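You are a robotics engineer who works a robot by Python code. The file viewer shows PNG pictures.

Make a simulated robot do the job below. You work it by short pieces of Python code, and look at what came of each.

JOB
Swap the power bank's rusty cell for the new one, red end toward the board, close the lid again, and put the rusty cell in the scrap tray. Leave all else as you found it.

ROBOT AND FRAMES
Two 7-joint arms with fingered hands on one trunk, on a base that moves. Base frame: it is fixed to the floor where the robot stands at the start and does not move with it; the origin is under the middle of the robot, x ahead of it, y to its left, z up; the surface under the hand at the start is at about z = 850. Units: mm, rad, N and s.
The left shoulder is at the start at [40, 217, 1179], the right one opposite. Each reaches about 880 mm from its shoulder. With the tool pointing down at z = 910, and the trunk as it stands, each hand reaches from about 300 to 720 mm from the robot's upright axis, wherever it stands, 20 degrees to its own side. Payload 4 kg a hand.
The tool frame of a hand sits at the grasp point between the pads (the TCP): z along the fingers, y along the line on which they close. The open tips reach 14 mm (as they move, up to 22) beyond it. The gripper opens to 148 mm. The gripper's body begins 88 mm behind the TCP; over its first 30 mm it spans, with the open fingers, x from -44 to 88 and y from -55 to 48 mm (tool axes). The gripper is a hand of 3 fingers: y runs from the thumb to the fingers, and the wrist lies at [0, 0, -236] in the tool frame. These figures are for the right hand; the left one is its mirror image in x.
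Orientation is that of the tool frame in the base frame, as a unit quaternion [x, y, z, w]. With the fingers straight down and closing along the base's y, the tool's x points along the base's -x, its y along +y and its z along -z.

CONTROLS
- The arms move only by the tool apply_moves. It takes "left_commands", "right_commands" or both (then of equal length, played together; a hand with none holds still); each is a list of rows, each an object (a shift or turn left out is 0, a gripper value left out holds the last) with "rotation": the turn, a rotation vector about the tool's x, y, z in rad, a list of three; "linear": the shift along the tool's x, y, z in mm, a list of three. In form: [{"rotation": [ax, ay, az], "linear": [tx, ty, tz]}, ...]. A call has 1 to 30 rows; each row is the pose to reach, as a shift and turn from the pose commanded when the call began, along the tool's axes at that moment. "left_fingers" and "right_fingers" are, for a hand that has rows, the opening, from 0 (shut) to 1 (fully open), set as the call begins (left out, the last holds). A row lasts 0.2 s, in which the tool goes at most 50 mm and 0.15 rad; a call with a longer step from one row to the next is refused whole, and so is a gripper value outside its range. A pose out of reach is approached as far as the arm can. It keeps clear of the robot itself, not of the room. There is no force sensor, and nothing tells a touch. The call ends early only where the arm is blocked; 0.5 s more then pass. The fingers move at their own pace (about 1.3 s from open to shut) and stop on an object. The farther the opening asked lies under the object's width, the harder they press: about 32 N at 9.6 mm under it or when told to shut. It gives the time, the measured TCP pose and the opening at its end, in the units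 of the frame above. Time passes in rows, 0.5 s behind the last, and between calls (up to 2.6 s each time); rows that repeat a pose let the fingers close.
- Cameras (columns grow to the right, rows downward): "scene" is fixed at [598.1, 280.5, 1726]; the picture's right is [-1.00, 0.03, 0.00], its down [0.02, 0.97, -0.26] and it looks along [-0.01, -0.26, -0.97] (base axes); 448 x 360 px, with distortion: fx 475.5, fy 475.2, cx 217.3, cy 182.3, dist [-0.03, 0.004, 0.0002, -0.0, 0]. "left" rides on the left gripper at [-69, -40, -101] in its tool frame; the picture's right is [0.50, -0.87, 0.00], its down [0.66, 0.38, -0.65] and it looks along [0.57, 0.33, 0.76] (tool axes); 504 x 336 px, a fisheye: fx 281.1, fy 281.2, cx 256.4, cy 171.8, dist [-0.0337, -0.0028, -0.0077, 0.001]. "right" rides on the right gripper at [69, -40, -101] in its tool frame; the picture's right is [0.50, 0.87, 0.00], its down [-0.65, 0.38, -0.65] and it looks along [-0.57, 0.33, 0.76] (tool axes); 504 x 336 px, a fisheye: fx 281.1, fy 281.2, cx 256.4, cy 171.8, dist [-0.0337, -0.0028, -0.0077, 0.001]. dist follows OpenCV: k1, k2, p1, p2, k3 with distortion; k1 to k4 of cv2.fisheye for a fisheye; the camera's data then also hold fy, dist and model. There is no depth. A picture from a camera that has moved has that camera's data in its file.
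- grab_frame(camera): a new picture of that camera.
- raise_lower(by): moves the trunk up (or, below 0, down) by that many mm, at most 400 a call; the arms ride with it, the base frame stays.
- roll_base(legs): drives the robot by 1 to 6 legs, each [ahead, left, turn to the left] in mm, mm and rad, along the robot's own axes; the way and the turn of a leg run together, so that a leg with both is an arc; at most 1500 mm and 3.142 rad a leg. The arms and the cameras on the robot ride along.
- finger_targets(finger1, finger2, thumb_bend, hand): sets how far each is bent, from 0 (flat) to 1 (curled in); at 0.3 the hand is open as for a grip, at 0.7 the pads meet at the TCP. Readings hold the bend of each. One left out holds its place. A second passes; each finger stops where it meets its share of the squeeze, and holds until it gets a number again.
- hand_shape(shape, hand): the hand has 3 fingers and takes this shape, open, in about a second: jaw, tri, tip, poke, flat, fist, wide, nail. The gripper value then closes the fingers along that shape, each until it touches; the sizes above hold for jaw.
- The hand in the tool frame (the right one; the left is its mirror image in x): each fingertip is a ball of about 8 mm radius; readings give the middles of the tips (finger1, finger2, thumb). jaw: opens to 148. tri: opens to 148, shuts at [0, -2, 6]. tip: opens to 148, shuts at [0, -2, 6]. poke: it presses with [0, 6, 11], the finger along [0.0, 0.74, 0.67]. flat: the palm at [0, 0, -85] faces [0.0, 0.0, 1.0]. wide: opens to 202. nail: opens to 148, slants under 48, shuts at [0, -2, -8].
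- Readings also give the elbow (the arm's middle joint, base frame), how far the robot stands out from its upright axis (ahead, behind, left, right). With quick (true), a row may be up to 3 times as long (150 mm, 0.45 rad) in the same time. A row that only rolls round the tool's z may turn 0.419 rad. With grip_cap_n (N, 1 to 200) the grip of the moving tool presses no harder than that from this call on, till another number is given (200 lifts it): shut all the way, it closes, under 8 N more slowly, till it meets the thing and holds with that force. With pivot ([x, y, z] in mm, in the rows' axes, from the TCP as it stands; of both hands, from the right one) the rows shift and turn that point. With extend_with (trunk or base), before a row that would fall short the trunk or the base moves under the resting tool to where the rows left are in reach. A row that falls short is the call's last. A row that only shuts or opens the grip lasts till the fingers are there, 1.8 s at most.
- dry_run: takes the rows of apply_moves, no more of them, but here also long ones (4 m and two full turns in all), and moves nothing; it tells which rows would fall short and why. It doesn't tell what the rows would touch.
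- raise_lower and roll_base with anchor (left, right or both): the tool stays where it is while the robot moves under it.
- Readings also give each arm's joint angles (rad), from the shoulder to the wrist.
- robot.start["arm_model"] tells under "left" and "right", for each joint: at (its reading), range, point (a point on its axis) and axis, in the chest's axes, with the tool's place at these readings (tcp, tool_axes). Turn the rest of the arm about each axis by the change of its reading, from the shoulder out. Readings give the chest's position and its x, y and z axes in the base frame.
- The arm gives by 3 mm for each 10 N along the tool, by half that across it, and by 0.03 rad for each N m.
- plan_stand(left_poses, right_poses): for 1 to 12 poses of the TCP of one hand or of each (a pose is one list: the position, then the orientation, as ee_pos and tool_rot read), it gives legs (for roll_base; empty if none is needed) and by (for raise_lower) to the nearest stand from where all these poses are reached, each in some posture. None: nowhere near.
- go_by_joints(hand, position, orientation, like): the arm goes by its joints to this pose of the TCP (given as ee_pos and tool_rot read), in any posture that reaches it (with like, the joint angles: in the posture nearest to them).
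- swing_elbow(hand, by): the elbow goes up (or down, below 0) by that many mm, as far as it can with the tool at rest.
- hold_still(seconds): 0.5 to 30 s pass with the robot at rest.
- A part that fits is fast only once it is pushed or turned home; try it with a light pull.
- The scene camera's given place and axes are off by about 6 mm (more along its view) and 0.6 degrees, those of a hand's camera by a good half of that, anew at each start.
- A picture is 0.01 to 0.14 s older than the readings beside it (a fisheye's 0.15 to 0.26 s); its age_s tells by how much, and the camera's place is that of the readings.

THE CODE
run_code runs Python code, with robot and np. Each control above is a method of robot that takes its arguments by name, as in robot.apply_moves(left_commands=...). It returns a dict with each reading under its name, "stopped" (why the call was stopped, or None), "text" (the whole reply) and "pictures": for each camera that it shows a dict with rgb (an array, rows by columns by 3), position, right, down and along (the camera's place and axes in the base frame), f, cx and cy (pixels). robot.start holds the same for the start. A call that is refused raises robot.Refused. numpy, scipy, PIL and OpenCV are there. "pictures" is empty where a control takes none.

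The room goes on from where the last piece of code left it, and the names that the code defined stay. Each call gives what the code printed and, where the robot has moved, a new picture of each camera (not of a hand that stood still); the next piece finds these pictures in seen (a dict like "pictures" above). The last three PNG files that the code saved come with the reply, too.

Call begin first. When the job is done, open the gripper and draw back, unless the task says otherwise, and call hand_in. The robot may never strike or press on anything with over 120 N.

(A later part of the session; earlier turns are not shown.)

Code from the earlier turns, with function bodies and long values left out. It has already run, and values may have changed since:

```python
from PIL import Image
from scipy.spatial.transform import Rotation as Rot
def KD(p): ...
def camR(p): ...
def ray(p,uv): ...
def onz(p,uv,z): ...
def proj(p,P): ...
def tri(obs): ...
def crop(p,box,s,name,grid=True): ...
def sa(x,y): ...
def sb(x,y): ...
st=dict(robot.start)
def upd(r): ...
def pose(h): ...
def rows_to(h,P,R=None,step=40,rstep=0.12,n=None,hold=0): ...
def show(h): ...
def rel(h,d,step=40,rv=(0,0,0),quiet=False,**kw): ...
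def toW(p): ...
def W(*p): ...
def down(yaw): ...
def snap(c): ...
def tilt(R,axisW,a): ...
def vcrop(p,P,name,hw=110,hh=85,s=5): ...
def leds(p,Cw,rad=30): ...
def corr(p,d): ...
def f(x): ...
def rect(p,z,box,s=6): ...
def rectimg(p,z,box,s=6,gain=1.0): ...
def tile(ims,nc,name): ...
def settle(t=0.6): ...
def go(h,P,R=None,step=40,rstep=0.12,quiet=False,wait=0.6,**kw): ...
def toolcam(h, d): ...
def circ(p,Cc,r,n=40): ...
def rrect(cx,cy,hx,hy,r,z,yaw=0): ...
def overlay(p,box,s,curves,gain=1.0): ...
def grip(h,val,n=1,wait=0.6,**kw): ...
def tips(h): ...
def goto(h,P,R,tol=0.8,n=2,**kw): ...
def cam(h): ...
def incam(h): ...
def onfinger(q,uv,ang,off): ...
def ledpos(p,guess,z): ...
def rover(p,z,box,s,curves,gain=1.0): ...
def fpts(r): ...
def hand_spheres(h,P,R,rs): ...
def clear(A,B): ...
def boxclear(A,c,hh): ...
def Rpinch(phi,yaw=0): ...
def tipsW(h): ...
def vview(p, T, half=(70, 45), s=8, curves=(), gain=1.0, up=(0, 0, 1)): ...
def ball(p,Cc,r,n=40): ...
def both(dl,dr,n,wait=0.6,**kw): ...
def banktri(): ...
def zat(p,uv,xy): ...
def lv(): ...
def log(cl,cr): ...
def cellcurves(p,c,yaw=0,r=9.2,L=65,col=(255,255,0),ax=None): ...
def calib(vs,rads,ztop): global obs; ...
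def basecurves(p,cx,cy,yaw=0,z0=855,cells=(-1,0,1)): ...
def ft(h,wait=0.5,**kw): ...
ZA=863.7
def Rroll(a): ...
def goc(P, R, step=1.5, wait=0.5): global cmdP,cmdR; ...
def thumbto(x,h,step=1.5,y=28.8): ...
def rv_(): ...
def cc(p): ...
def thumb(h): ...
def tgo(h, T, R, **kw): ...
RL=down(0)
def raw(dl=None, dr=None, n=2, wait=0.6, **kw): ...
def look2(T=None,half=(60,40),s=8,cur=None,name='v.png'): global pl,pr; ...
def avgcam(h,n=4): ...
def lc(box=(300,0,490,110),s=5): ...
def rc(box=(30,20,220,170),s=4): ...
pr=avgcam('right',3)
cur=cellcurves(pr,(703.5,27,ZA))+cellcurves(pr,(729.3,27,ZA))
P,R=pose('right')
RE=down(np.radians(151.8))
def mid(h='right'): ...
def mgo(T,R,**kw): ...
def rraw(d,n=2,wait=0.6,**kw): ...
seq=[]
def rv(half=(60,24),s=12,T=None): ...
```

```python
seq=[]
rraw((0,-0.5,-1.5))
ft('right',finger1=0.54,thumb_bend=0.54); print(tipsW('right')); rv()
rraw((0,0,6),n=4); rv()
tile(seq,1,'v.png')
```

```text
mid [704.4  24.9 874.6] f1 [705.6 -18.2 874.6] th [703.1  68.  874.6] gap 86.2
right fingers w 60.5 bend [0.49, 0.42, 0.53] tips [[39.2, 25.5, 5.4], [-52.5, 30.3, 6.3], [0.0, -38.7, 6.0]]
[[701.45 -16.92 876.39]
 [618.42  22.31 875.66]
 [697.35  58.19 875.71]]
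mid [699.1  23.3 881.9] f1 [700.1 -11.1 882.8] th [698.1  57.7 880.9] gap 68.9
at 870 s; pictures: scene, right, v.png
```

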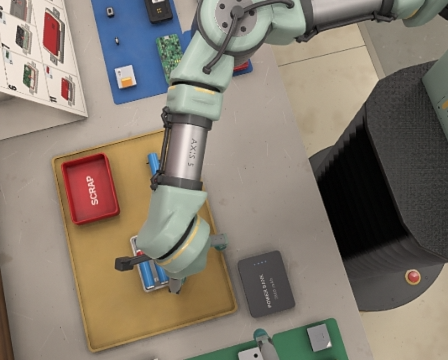

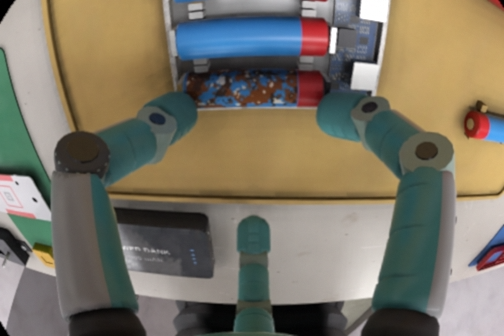

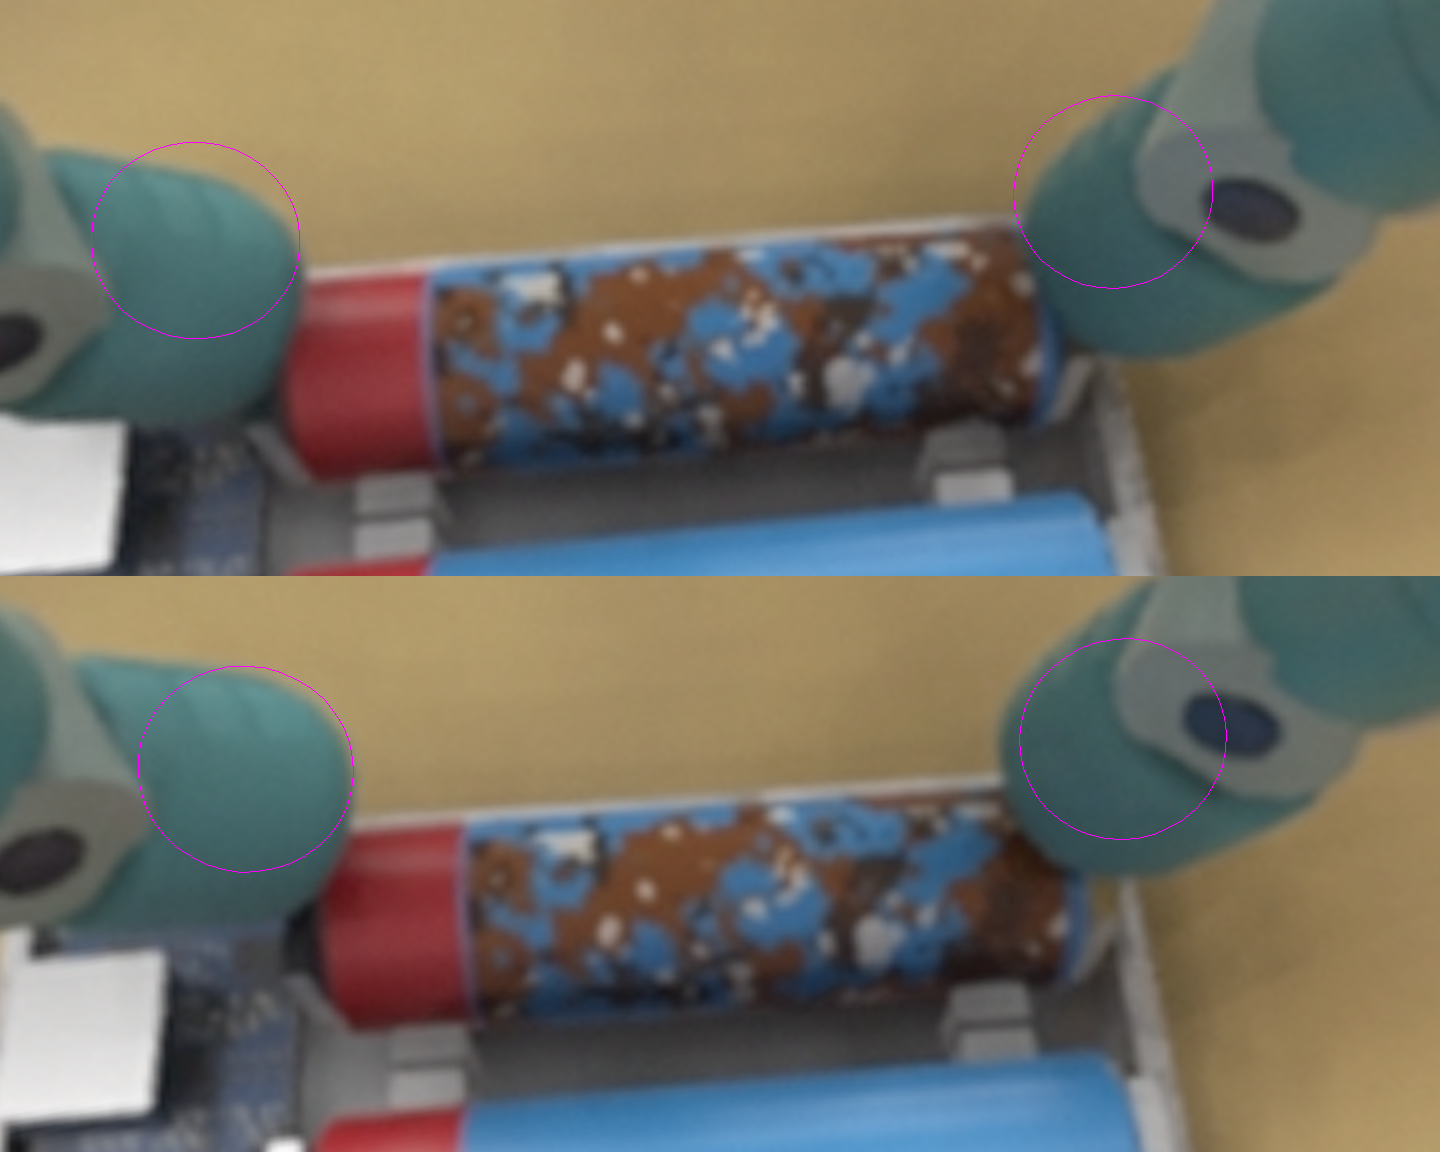

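```python
seq=[]
rraw((0,0,4))
ft('right',finger1=0.47,thumb_bend=0.47)
ft('right',finger1=0.495,thumb_bend=0.495)
mgo((704.5,24.5,884),RE,step=4)
rv()
print(st['right_finger_bend'] if 'right_finger_bend' in st else [k for k in st if 'right' in k])
tile(seq,1,'v.png')
```

```text
mid [698.   22.9 886.4] f1 [698.8 -11.4 886.6] th [697.1  57.3 886.2] gap 68.8
right fingers w 72.3 bend [0.47, 0.42, 0.47] tips [[42.5, 24.9, 6.2], [-52.5, 30.3, 6.3], [0.6, -50.1, 5.7]]
right fingers w 66.5 bend [0.49, 0.42, 0.49] tips [[40.1, 24.6, 6.2], [-52.5, 30.3, 6.3], [0.3, -46.8, 6.6]]
mid [704.9  23.7 883.4] f1 [705.5 -17.2 883.7] th [704.3  64.6 883. ] gap 81.7
['right_ee_pos', 'right_tool_rot', 'right_grip_width', 'right_shape', 'right_bend', 'right_fingertips', 'right_joint angles', 'right_elbow', "right joints allow a turn about the tool's z of"]
at 877 s; pictures: scene, right, v.png
```

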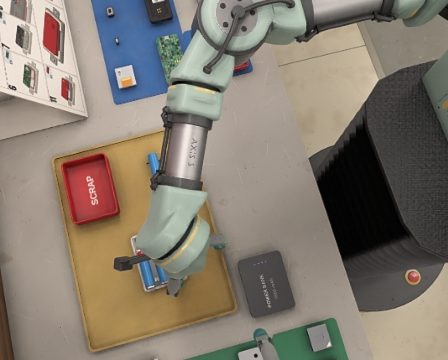

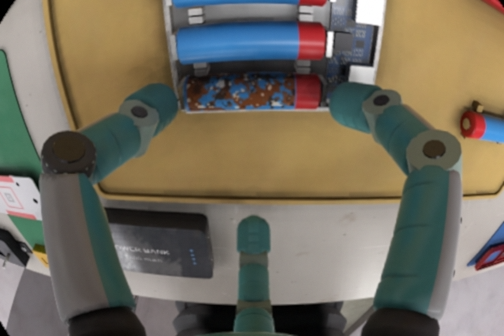

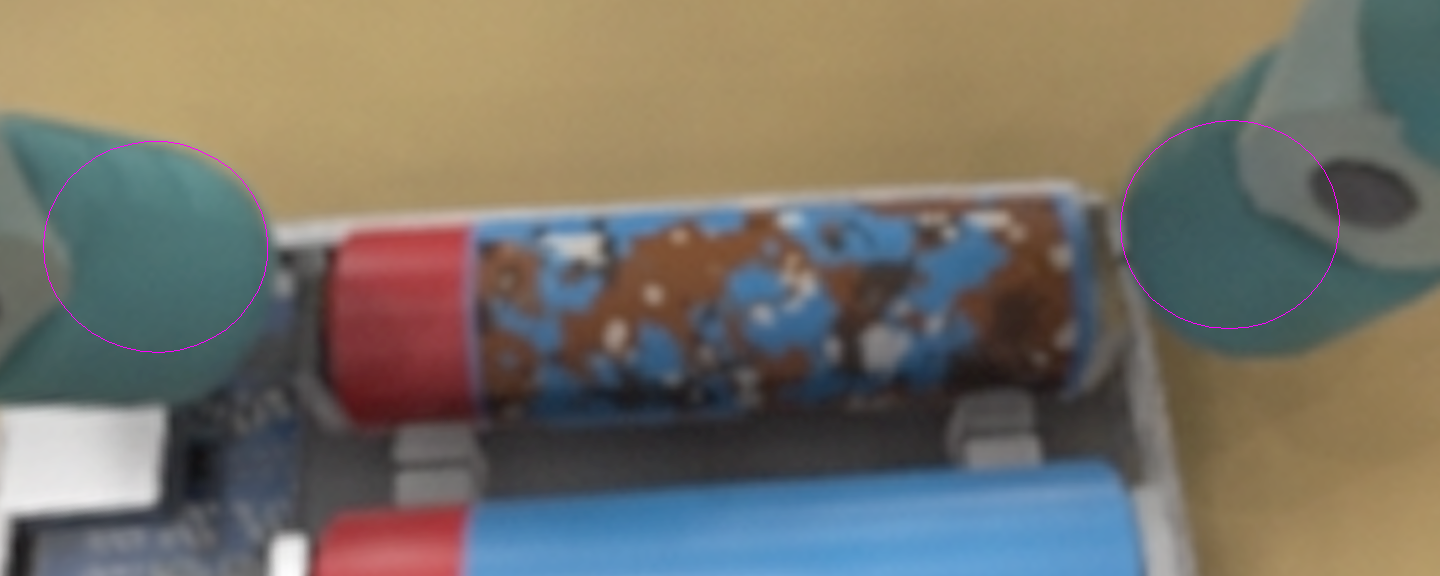

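```python
seq=[]
rraw((-1.9,1.3,-5),n=3)
for i in range(4):
    rraw((0,0,-1.7)); print('   ',st['right_fingertips'],toW(pose('right')[0]).round(1)); rv(half=(55,18))
tile(seq,1,'v.png')
```

```text
mid [702.5  24.  879. ] f1 [703.1 -16.9 879.3] th [701.9  64.8 878.6] gap 81.7
mid [703.4  25.3 877.1] f1 [704.  -15.5 877.4] th [702.8  66.2 876.7] gap 81.7
    [[40.1, 24.6, 6.2], [-52.5, 30.3, 6.3], [0.3, -46.8, 6.6]] [680.3  25.1 883.4]
mid [702.3  23.7 875.8] f1 [702.9 -17.1 876.1] th [701.7  64.6 875.4] gap 81.7
    [[40.1, 24.6, 6.2], [-52.5, 30.3, 6.3], [0.3, -46.8, 6.6]] [679.2  23.6 882.1]
mid [703.1  26.2 874.7] f1 [704.2 -13.5 875.1] th [702.1  66.  874.3] gap 79.5
    [[39.8, 23.2, 5.9], [-52.5, 30.3, 6.3], [0.3, -45.8, 6.3]] [680.1  25.8 880.7]
mid [703.2  25.2 873.2] f1 [705.1 -16.8 872.8] th [701.4  67.3 873.6] gap 84.2
    [[42.5, 25.3, 6.6], [-52.5, 30.3, 6.3], [-0.6, -47.0, 5.6]] [679.6  25.6 879.2]
at 884 s; pictures: scene, right, v.png
```

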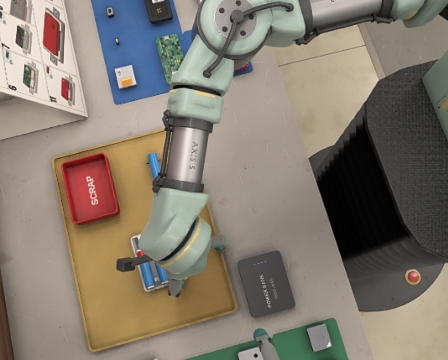

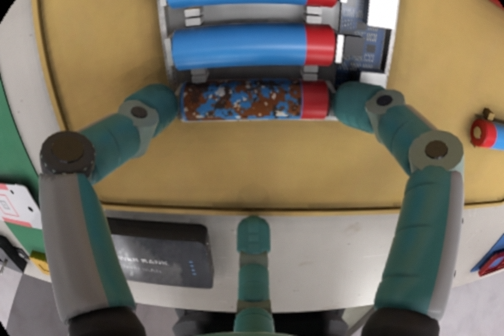

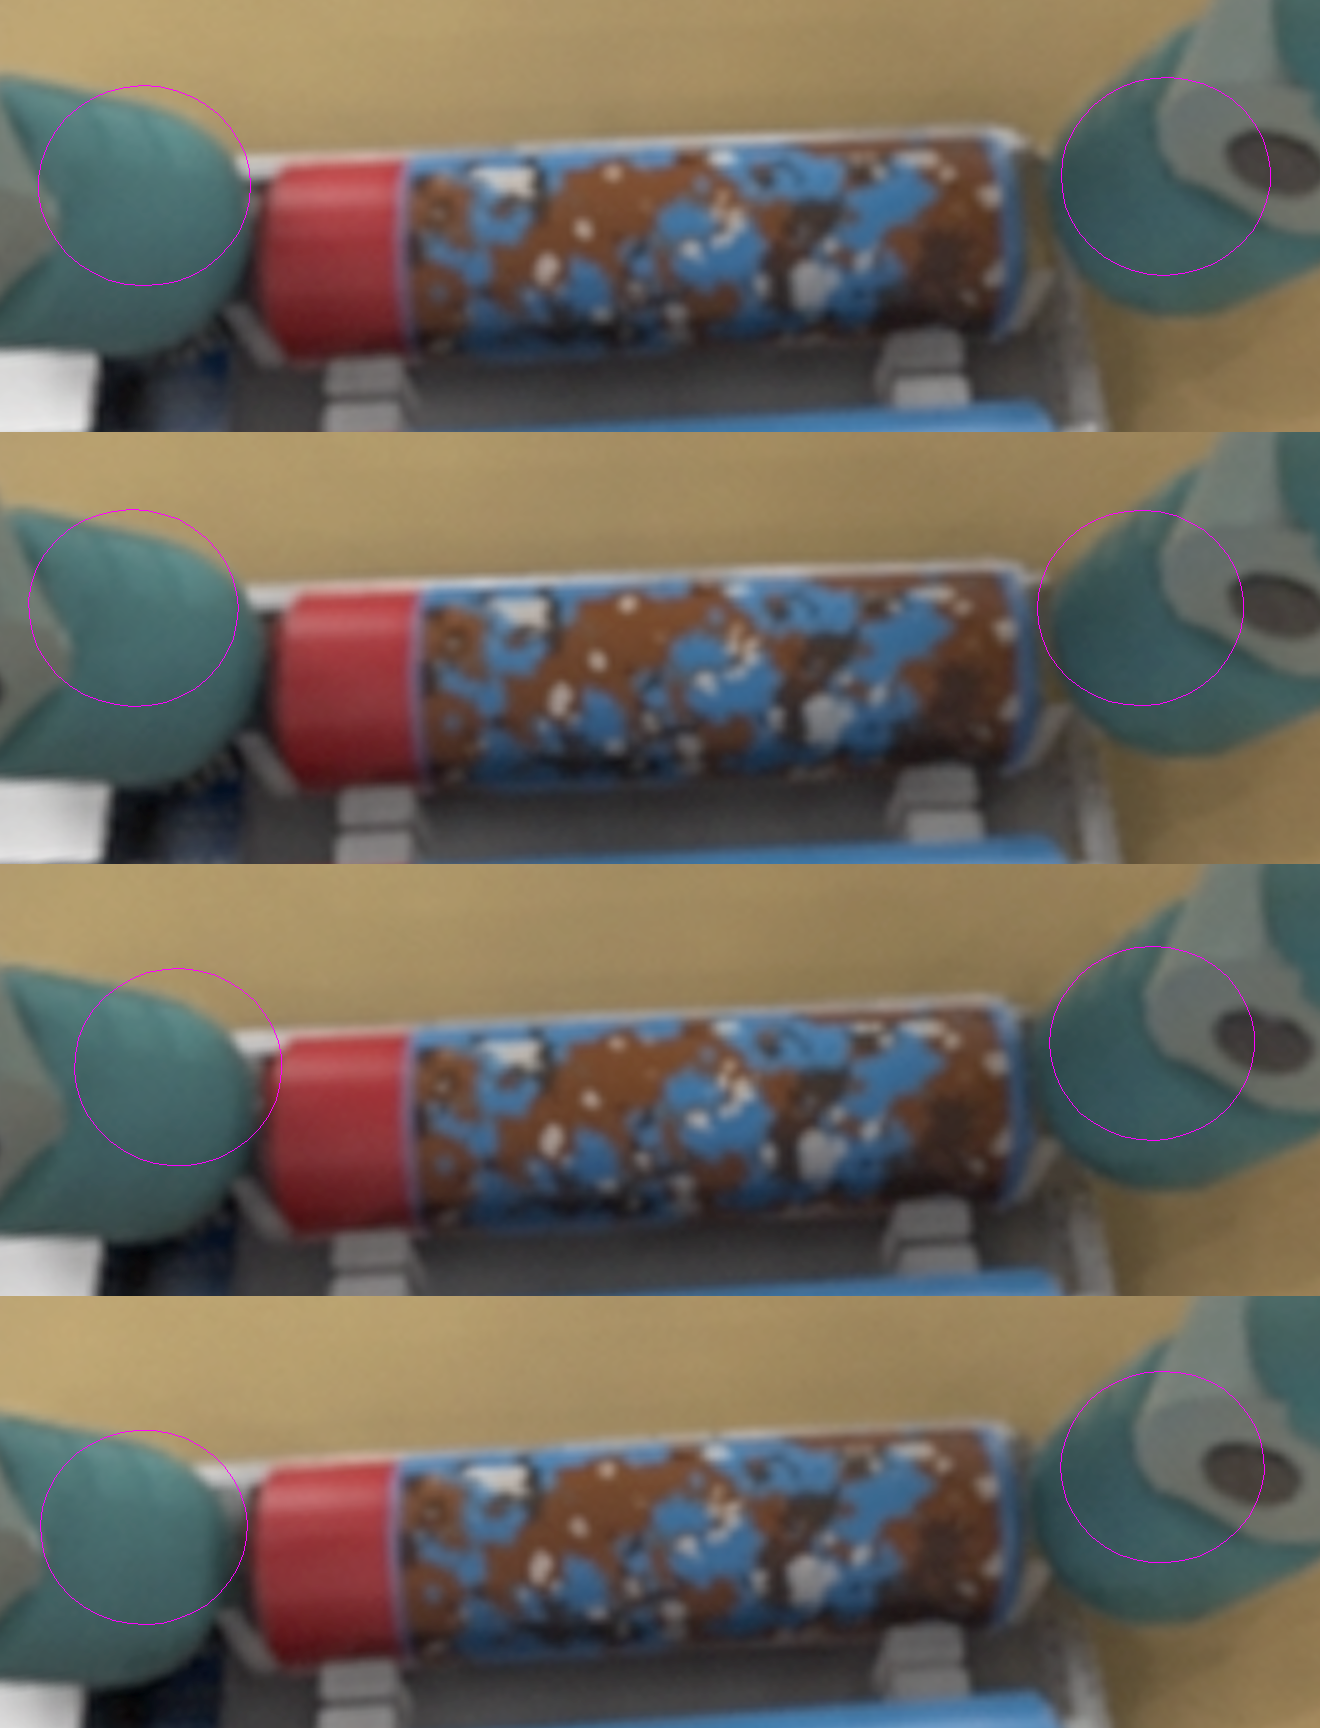

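```python
seq=[]
def rrot(axis,a,pivotW,d=(0,0,0),n=3,wait=0.6,h='right',**kw):
    P,R=pose(h); ax=W(*axis); pv=W(*pivotW); rows=[]
    for i in range(n):
        f=(i+1)/n; Q=Rot.from_rotvec(ax*a*f)
        Pn=pv+Q.apply(P-pv)+W(*d)*f
        rows.append({'linear':R.inv().apply(Pn-P).tolist(),'rotation':(R.inv().apply(ax*a*f)).tolist()})
    r=upd(robot.apply_moves(**{h+'_commands':rows},**kw))
    if r.get('stopped'): print('STOP',r['stopped'])
    if wait: settle(wait)
    print(tipsW(h).round(1).tolist())
rrot((1,0,0),-0.036,tipsW('right')[2],d=(0.5,0,0.3)); rv(half=(55,18))
ft('right',finger1=0.53,thumb_bend=0.525); print(tipsW('right').round(1).tolist()); rv(half=(55,18))
rraw((0,0,5),n=5); rv(half=(55,18))
tile(seq,1,'v.png')
```

```text
[[705.1, -16.3, 875.4], [620.4, 22.5, 873.4], [702.2, 65.2, 873.4]]
right fingers w 62.8 bend [0.49, 0.42, 0.52] tips [[39.4, 24.9, 5.9], [-52.5, 30.3, 6.3], [-0.6, -41.9, 5.5]]
[[703.8, -15.5, 877.5], [620.3, 23.2, 875.3], [700.2, 62.2, 875.5]]
mid [702.2  23.6 878.8] f1 [703.8 -13.6 880.3] th [700.6  60.7 877.3] gap 74.4
at 890 s; pictures: scene, right, v.png
```

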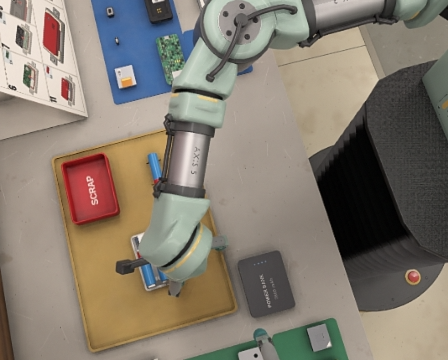

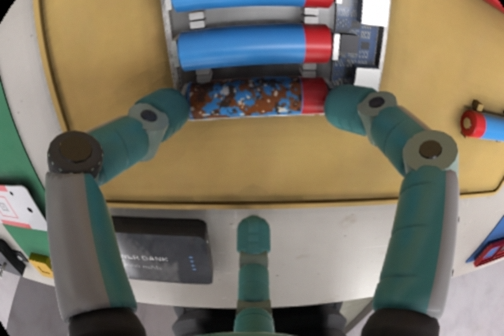

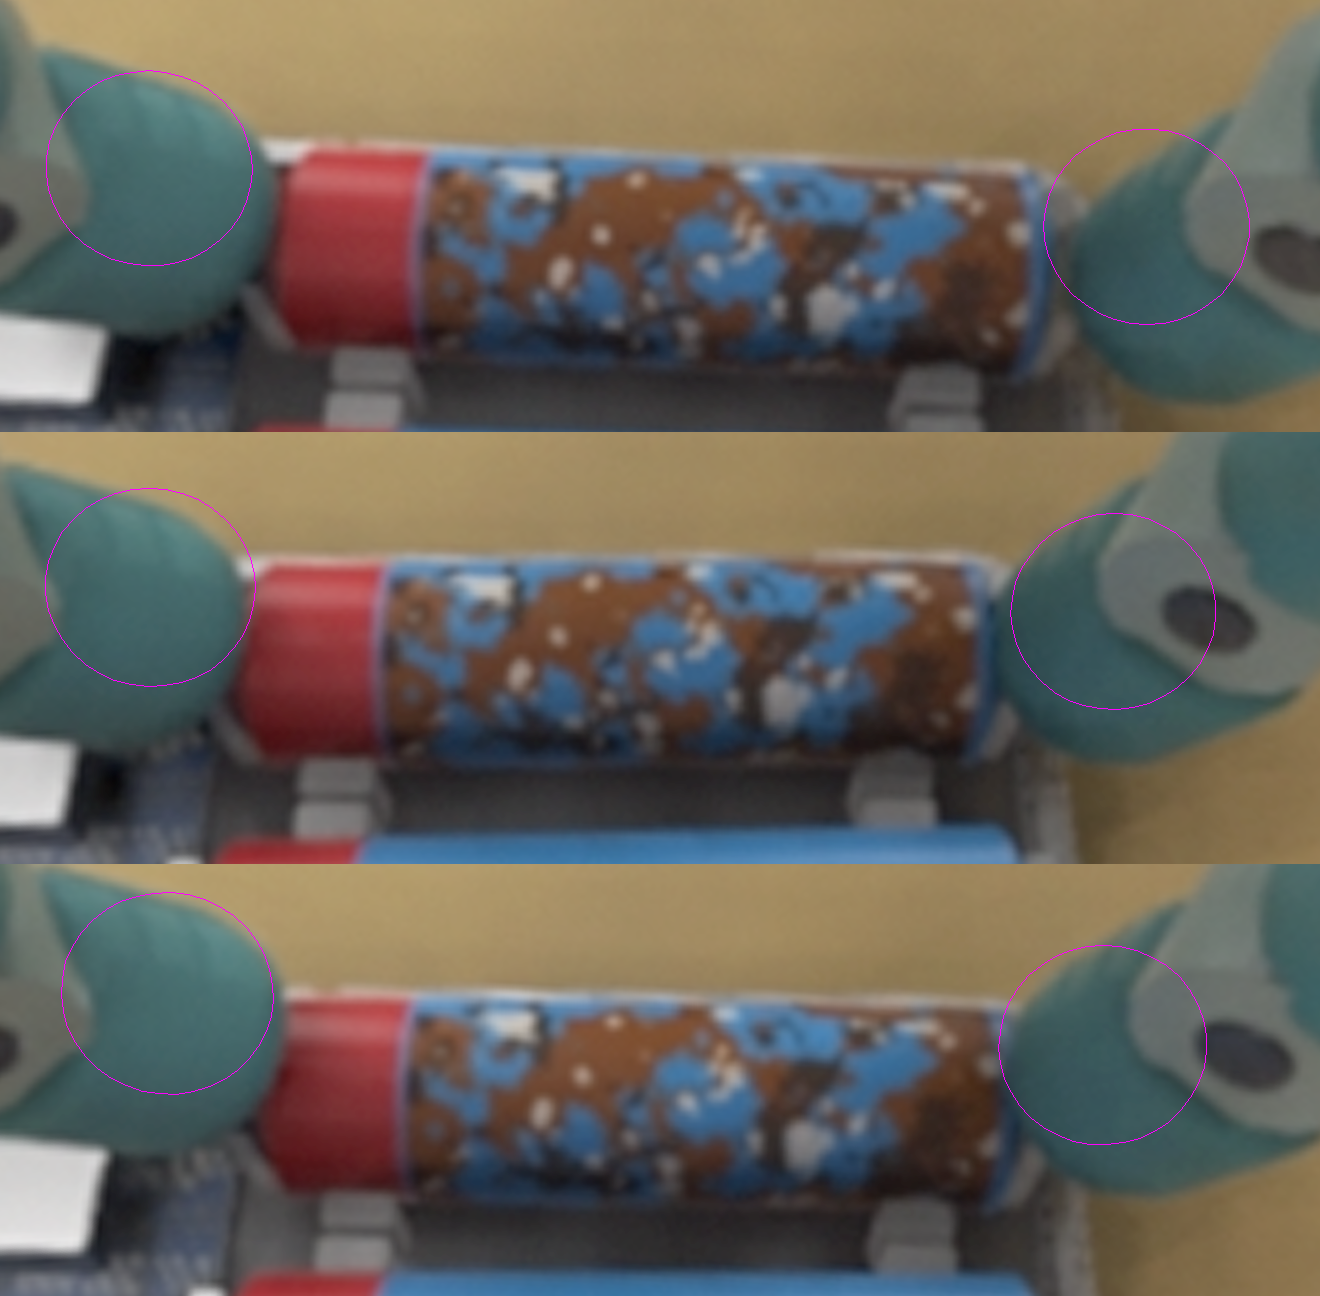

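```python
rraw((0,0,4))
ft('right',finger1=0.47,thumb_bend=0.47)
rraw((0,0,25),n=3)
RE=down(np.radians(150))
mgo((693,-60,915),RE,step=30); pa=avgcam('right',2)
mgo((693,-150,900),RE,step=30); pb=avgcam('right',2)
tile([vview(p,W(693,-150,862),(55,25),12,cellcurves(p,(693,-150,861.1),L=63.5),1.3) for p in (pa,pb)],1,'v.png')
```

```text
mid [701.9  26.  883.2] f1 [703.2 -10.5 884.9] th [700.6  62.5 881.6] gap 73.1
right fingers w 72.3 bend [0.47, 0.42, 0.48] tips [[43.9, 24.8, 6.7], [-52.5, 30.3, 6.3], [0.5, -49.7, 5.4]]
mid [706.3  25.7 908.7] f1 [707.9 -17.4 909.8] th [704.8  68.7 907.7] gap 86.2
mid [692.9 -61.  914.1] f1 [ 692.9 -104.1  913.6] th [693.  -17.8 914.5] gap 86.2
mid [ 691.6 -148.6  900.4] f1 [ 692.  -191.7  899.4] th [ 691.2 -105.5  901.4] gap 86.2
at 899 s; pictures: scene, right, v.png
```

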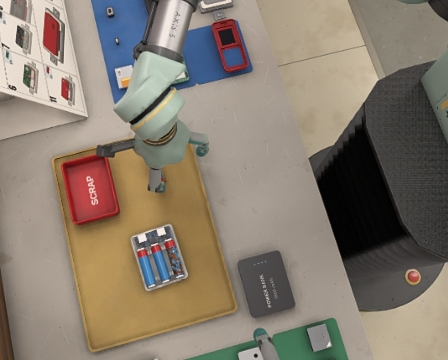

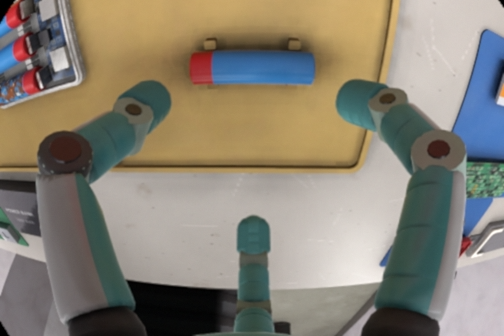

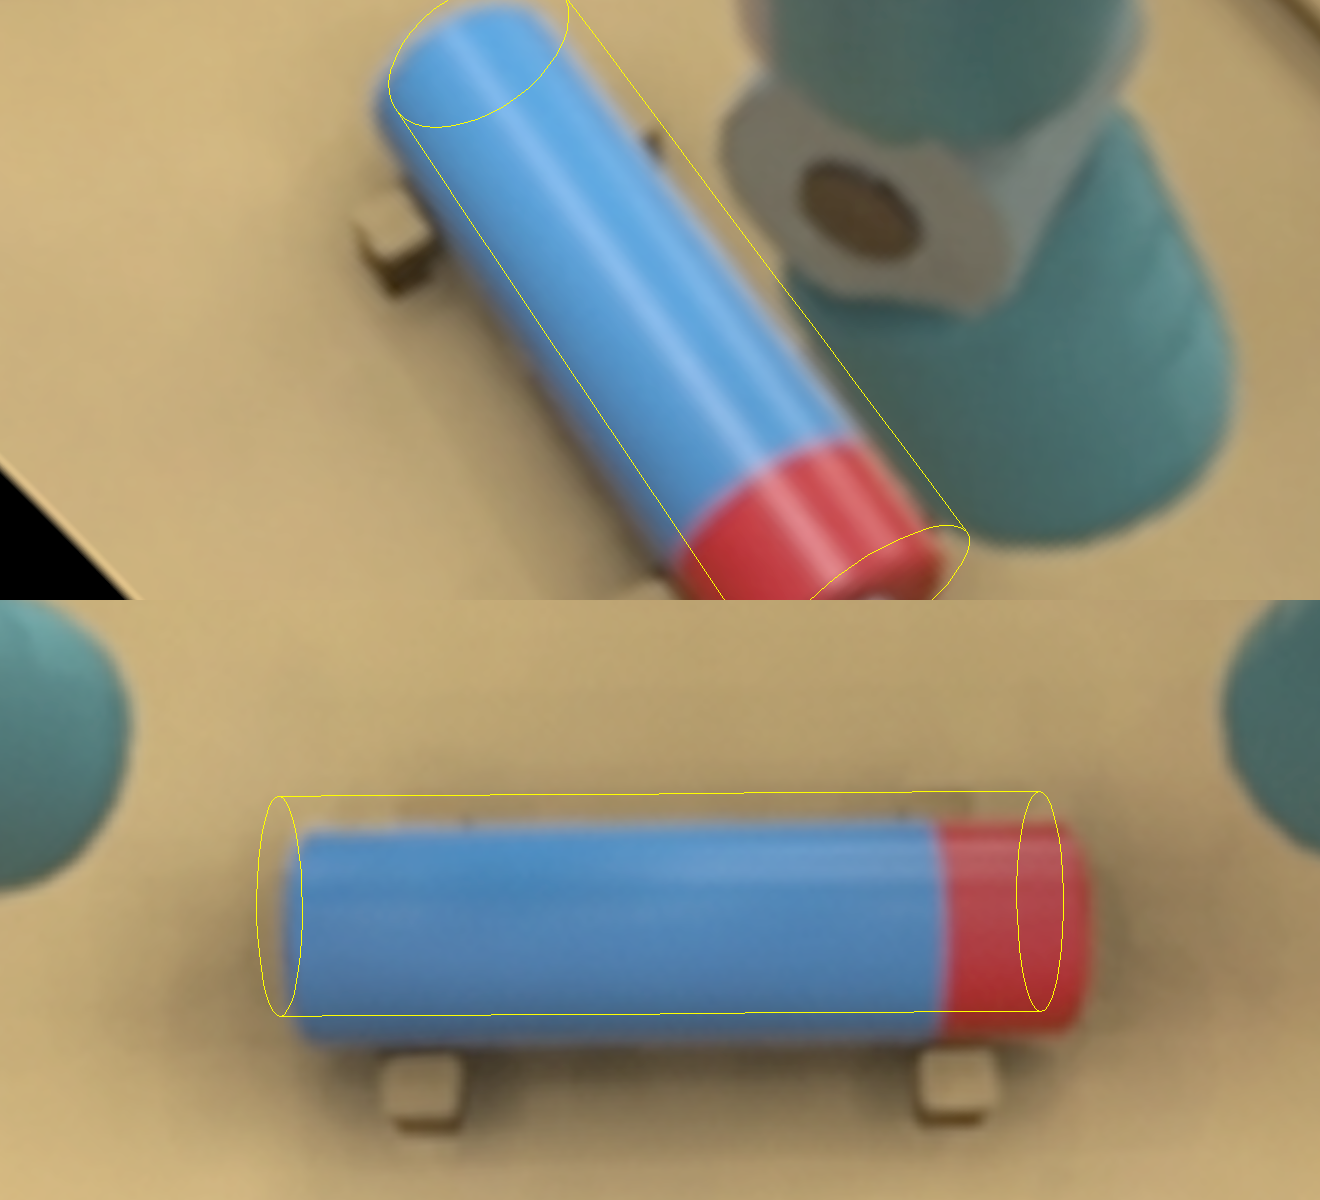

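```python
seq=[]
NC=(694.3,-147.6)
def trial(z,c=NC,tg=0.53,lift=5):
    ft('right',finger1=0.47,thumb_bend=0.47); ft('right',finger1=0.492,thumb_bend=0.492)
    mgo((c[0],c[1],z+2),RE,step=5); mgo((c[0],c[1],z),RE,step=3)
    ft('right',finger1=tg,thumb_bend=tg); print(' closed',tipsW('right')[[0,2]].round(1).tolist()); rc((130,40,380,140),4)
    rraw((0,0,lift),n=5); rc((130,40,380,140),4)
    rraw((0,0,-lift),n=5)
mgo((NC[0],NC[1],884),RE,step=8)
trial(875)
tile(seq,1,'v.png')
```

```text
mid [ 696.2 -148.2  883.7] f1 [ 696.2 -191.3  883.1] th [ 696.1 -105.1  884.2] gap 86.2
right fingers w 72.3 bend [0.47, 0.42, 0.47] tips [[43.9, 24.8, 6.7], [-52.5, 30.3, 6.3], [0.5, -49.7, 5.4]]
right fingers w 66.1 bend [0.49, 0.42, 0.5] tips [[40.9, 24.4, 5.4], [-52.5, 30.3, 6.3], [0.3, -47.4, 5.9]]
mid [ 695.2 -147.4  876.9] f1 [ 694.9 -188.7  877.4] th [ 695.5 -106.2  876.3] gap 82.5
mid [ 693.9 -147.3  875.2] f1 [ 693.5 -188.5  875.4] th [ 694.3 -106.1  875.1] gap 82.5
right fingers w 53.7 bend [0.51, 0.42, 0.54] tips [[37.9, 21.1, 6.0], [-52.5, 30.3, 6.3], [0.0, -35.8, 5.0]]
 closed [[689.8, -183.3, 876.4], [685.7, -115.1, 877.4]]
mid [ 689.4 -145.7  880.4] f1 [ 690.4 -180.2  880.9] th [ 688.4 -111.2  879.8] gap 69.0
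mid [ 686.2 -147.   878.6] f1 [ 686.3 -181.   878.4] th [ 686.2 -113.1  878.8] gap 68.0
at 913 s; pictures: scene, right, v.png
```

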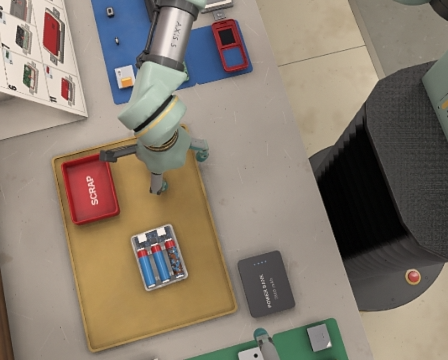

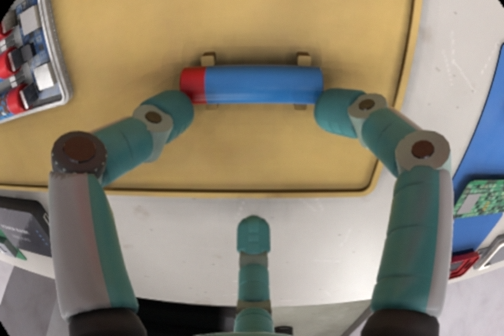

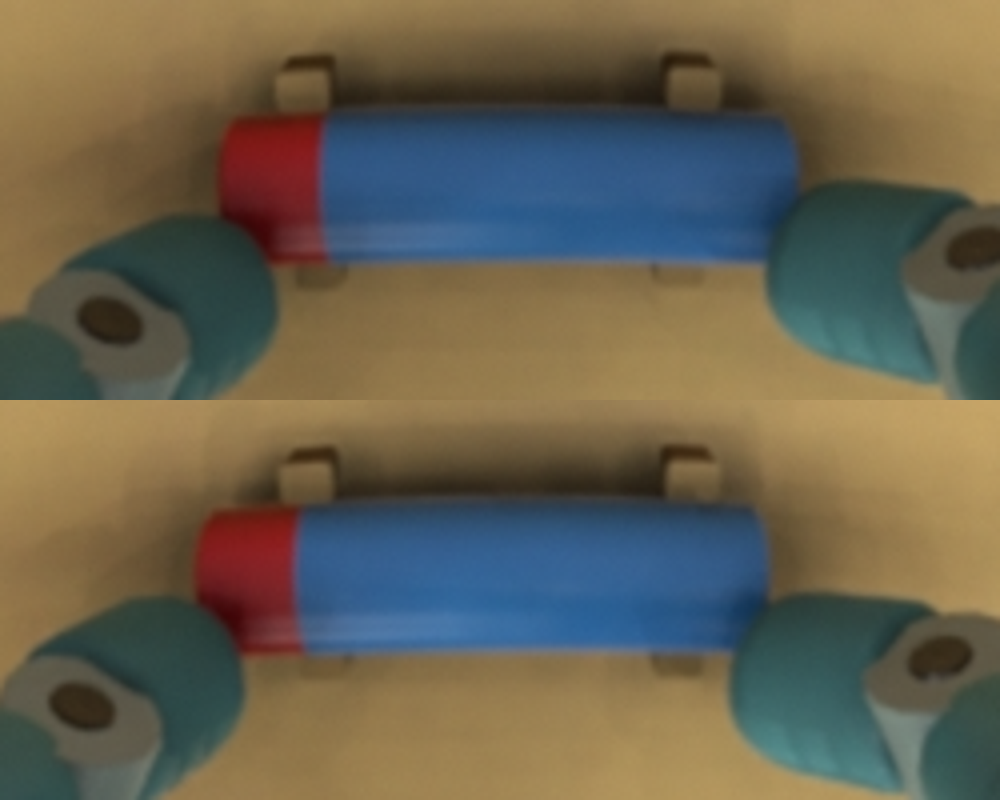

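```python
seq=[]
rraw((0,0,5))
def trial(z,c,tg=0.53,lift=5):
    ft('right',finger1=0.46,thumb_bend=0.46); ft('right',finger1=0.49,thumb_bend=0.49)
    mgo((c[0],c[1],z+3),RE,step=5); mgo((c[0],c[1],z),RE,step=3); rc((130,50,380,130),4)
    ft('right',finger1=tg,thumb_bend=tg); print(' closed',tipsW('right')[[0,2]].round(1).tolist()); rc((130,50,380,130),4)
    rraw((0,0,lift),n=5); rc((130,50,380,130),4)
trial(872.5,(695.3,-145))
tile(seq,1,'v.png')
```

```text
mid [ 688.5 -148.8  880.3] f1 [ 688.4 -182.8  880.5] th [ 688.6 -114.8  880.2] gap 68.0
right fingers w 75.7 bend [0.46, 0.42, 0.46] tips [[45.0, 26.5, 5.5], [-52.5, 30.3, 6.3], [-0.2, -53.6, 6.3]]
right fingers w 66.3 bend [0.49, 0.42, 0.49] tips [[40.8, 23.9, 5.9], [-52.5, 30.3, 6.3], [-0.1, -46.9, 5.7]]
mid [ 695.9 -142.6  875.5] f1 [ 696.  -183.5  875.3] th [ 695.8 -101.8  875.8] gap 81.8
mid [ 695.1 -145.   871.2] f1 [ 695.7 -185.6  871.5] th [ 694.4 -104.3  871. ] gap 81.3
right fingers w 61.2 bend [0.49, 0.42, 0.52] tips [[40.1, 24.1, 6.3], [-52.5, 30.3, 6.3], [0.1, -41.0, 5.6]]
 closed [[693.9, -185.7, 871.0], [692.0, -109.3, 871.2]]
mid [ 694.3 -149.9  877.5] f1 [ 696.  -187.8  877.7] th [ 692.5 -112.1  877.2] gap 75.8
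at 925 s; pictures: scene, right, v.png
```

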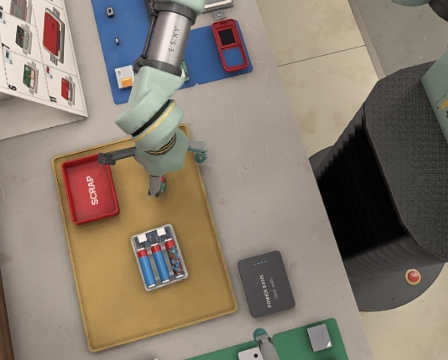

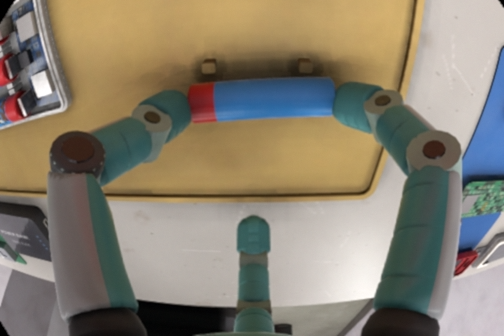

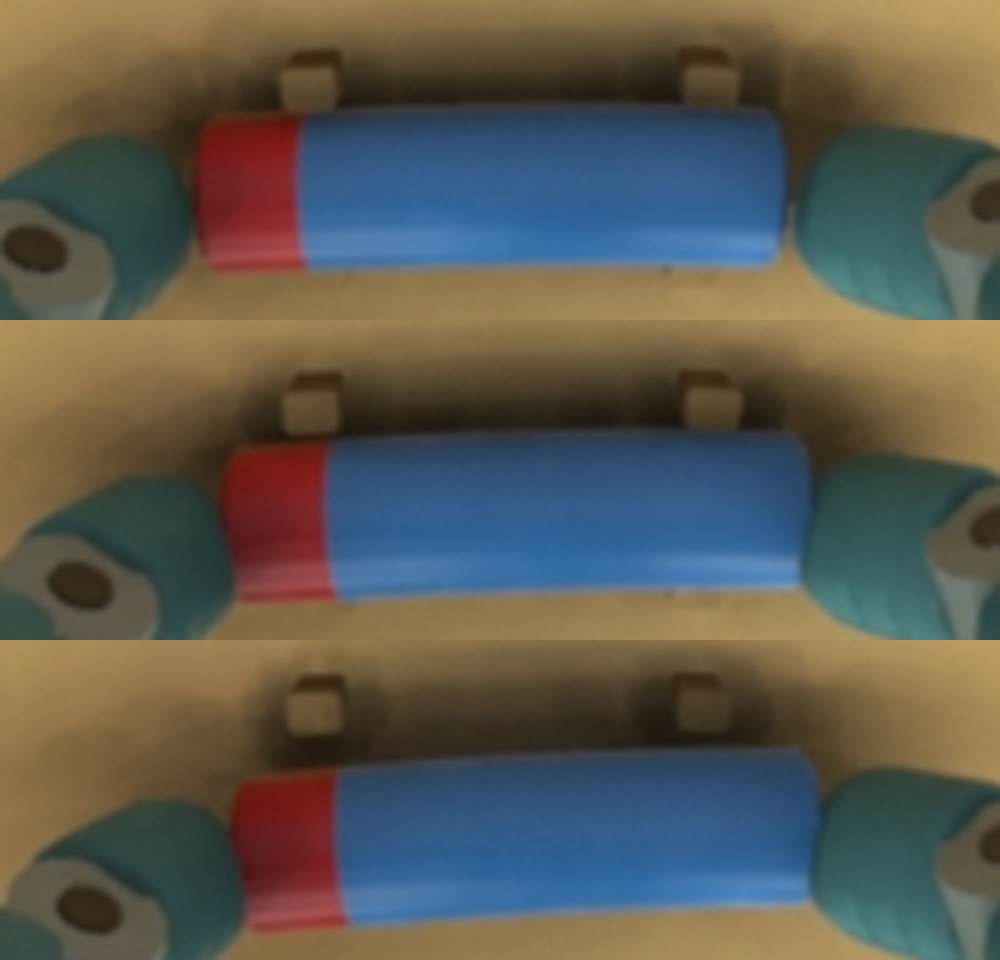

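```python
seq=[]
rraw((1.2,0,-5),n=5); rc((130,50,380,130),4)
ft('right',finger1=0.47,thumb_bend=0.47)
rraw((0,0,2)); 
ft('right',finger1=0.49,thumb_bend=0.49); print(mid()); rc((130,50,380,130),4)
tile(seq,1,'v.png')
```

```text
mid [ 694.6 -149.6  872.7] f1 [ 696.1 -187.2  873.2] th [ 693.1 -111.9  872.3] gap 75.3
right fingers w 73.4 bend [0.47, 0.42, 0.47] tips [[43.9, 25.8, 5.7], [-52.5, 30.3, 6.3], [-0.3, -51.1, 5.4]]
mid [ 697.1 -146.1  873.7] f1 [ 697.  -190.5  873.9] th [ 697.2 -101.8  873.5] gap 88.7
right fingers w 66.4 bend [0.49, 0.42, 0.49] tips [[39.5, 24.4, 5.0], [-52.5, 30.3, 6.3], [-0.3, -46.8, 5.8]]
[ 694.4  -146.17  873.83]
at 932 s; pictures: scene, right, v.png
```

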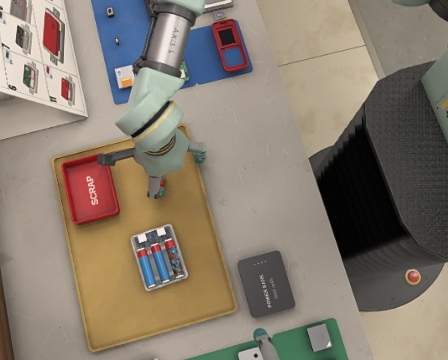

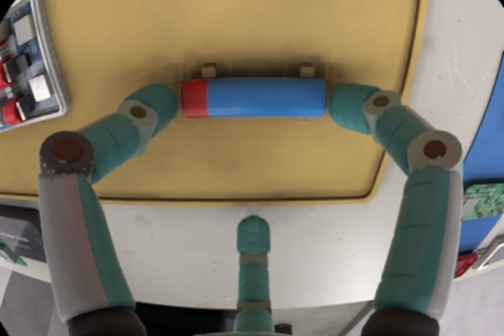

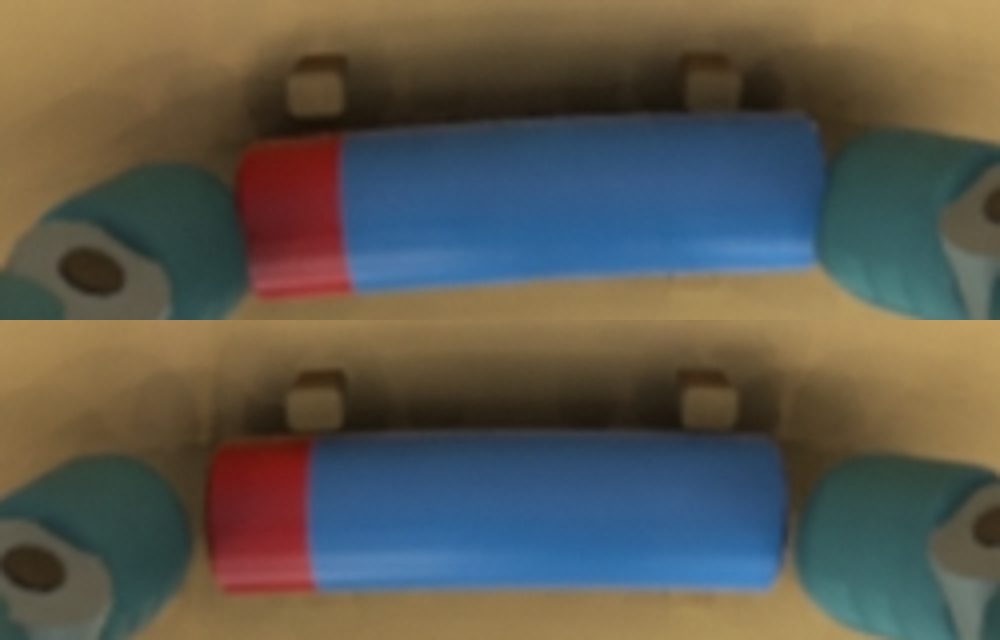

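```python
seq=[]
rraw((1.5,0,0)); rc((130,50,380,130),4)
ft('right',finger1=0.53,thumb_bend=0.52); print(' closed',tipsW('right')[[0,2]].round(1).tolist()); rc((130,50,380,130),4)
rraw((0,0,4),n=4); rc((130,50,380,130),4)
tile(seq,1,'v.png')
```

```text
mid [ 697.6 -144.4  874.1] f1 [ 697.6 -185.2  874.2] th [ 697.6 -103.7  873.9] gap 81.5
right fingers w 61.2 bend [0.5, 0.42, 0.52] tips [[38.8, 23.7, 5.4], [-52.5, 30.3, 6.3], [-0.5, -41.4, 5.5]]
 closed [[695.7, -184.6, 876.1], [694.4, -108.6, 875.5]]
mid [ 696.7 -148.2  879.1] f1 [ 699.2 -184.2  879.3] th [ 694.3 -112.1  878.9] gap 72.3
at 937 s; pictures: scene, right, v.png
```

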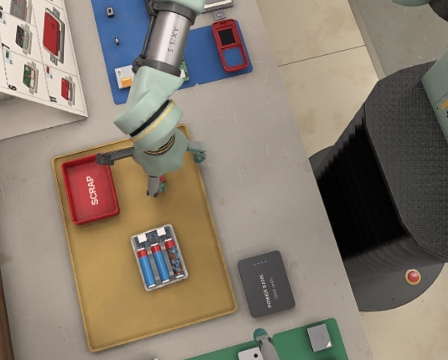

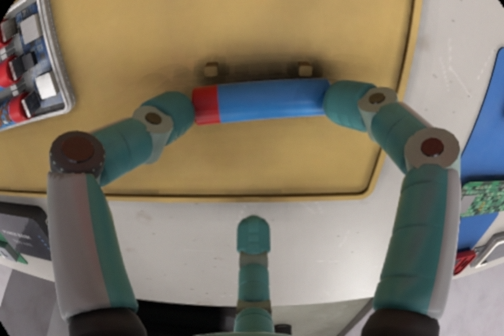

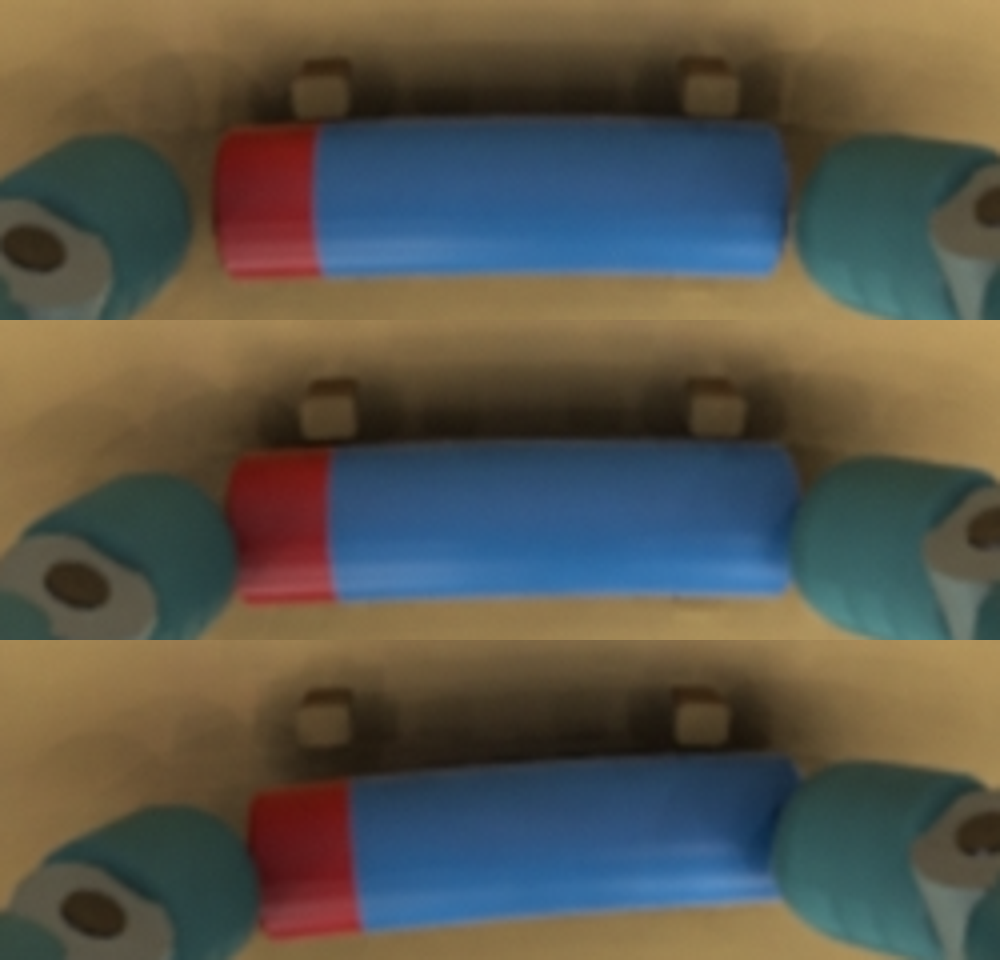

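```python
seq=[]
rraw((1,0,-4),n=4)
ft('right',finger1=0.46,thumb_bend=0.46); rc((130,50,380,130),4)
rraw((0,0,35),n=4); rc((130,20,380,100),4)
ft('right',finger1=0.49,thumb_bend=0.49)
RE=down(np.radians(150))
mgo((703,23,905),RE,step=30)
mgo((703,23,884),RE,step=8)
rv(half=(55,18),s=10)
tile(seq,1,'v.png')
```

```text
mid [ 697.5 -145.6  878.9] f1 [ 697.6 -182.1  880.3] th [ 697.5 -109.2  877.6] gap 73.0
right fingers w 76.5 bend [0.46, 0.42, 0.46] tips [[45.0, 26.4, 5.8], [-52.5, 30.3, 6.3], [0.2, -52.7, 5.6]]
mid [ 699.  -145.   908.5] f1 [ 698.7 -190.5  908.7] th [699.4 -99.6 908.4] gap 90.9
right fingers w 66.4 bend [0.49, 0.42, 0.49] tips [[41.7, 24.1, 5.8], [-52.5, 30.3, 6.3], [0.2, -47.1, 6.5]]
mid [705.4  23.9 904. ] f1 [705.4 -17.3 904.3] th [705.3  65.1 903.6] gap 82.4
mid [703.6  21.6 884.8] f1 [703.6 -19.6 885.1] th [703.5  62.8 884.4] gap 82.4
at 948 s; pictures: scene, right, v.png
```

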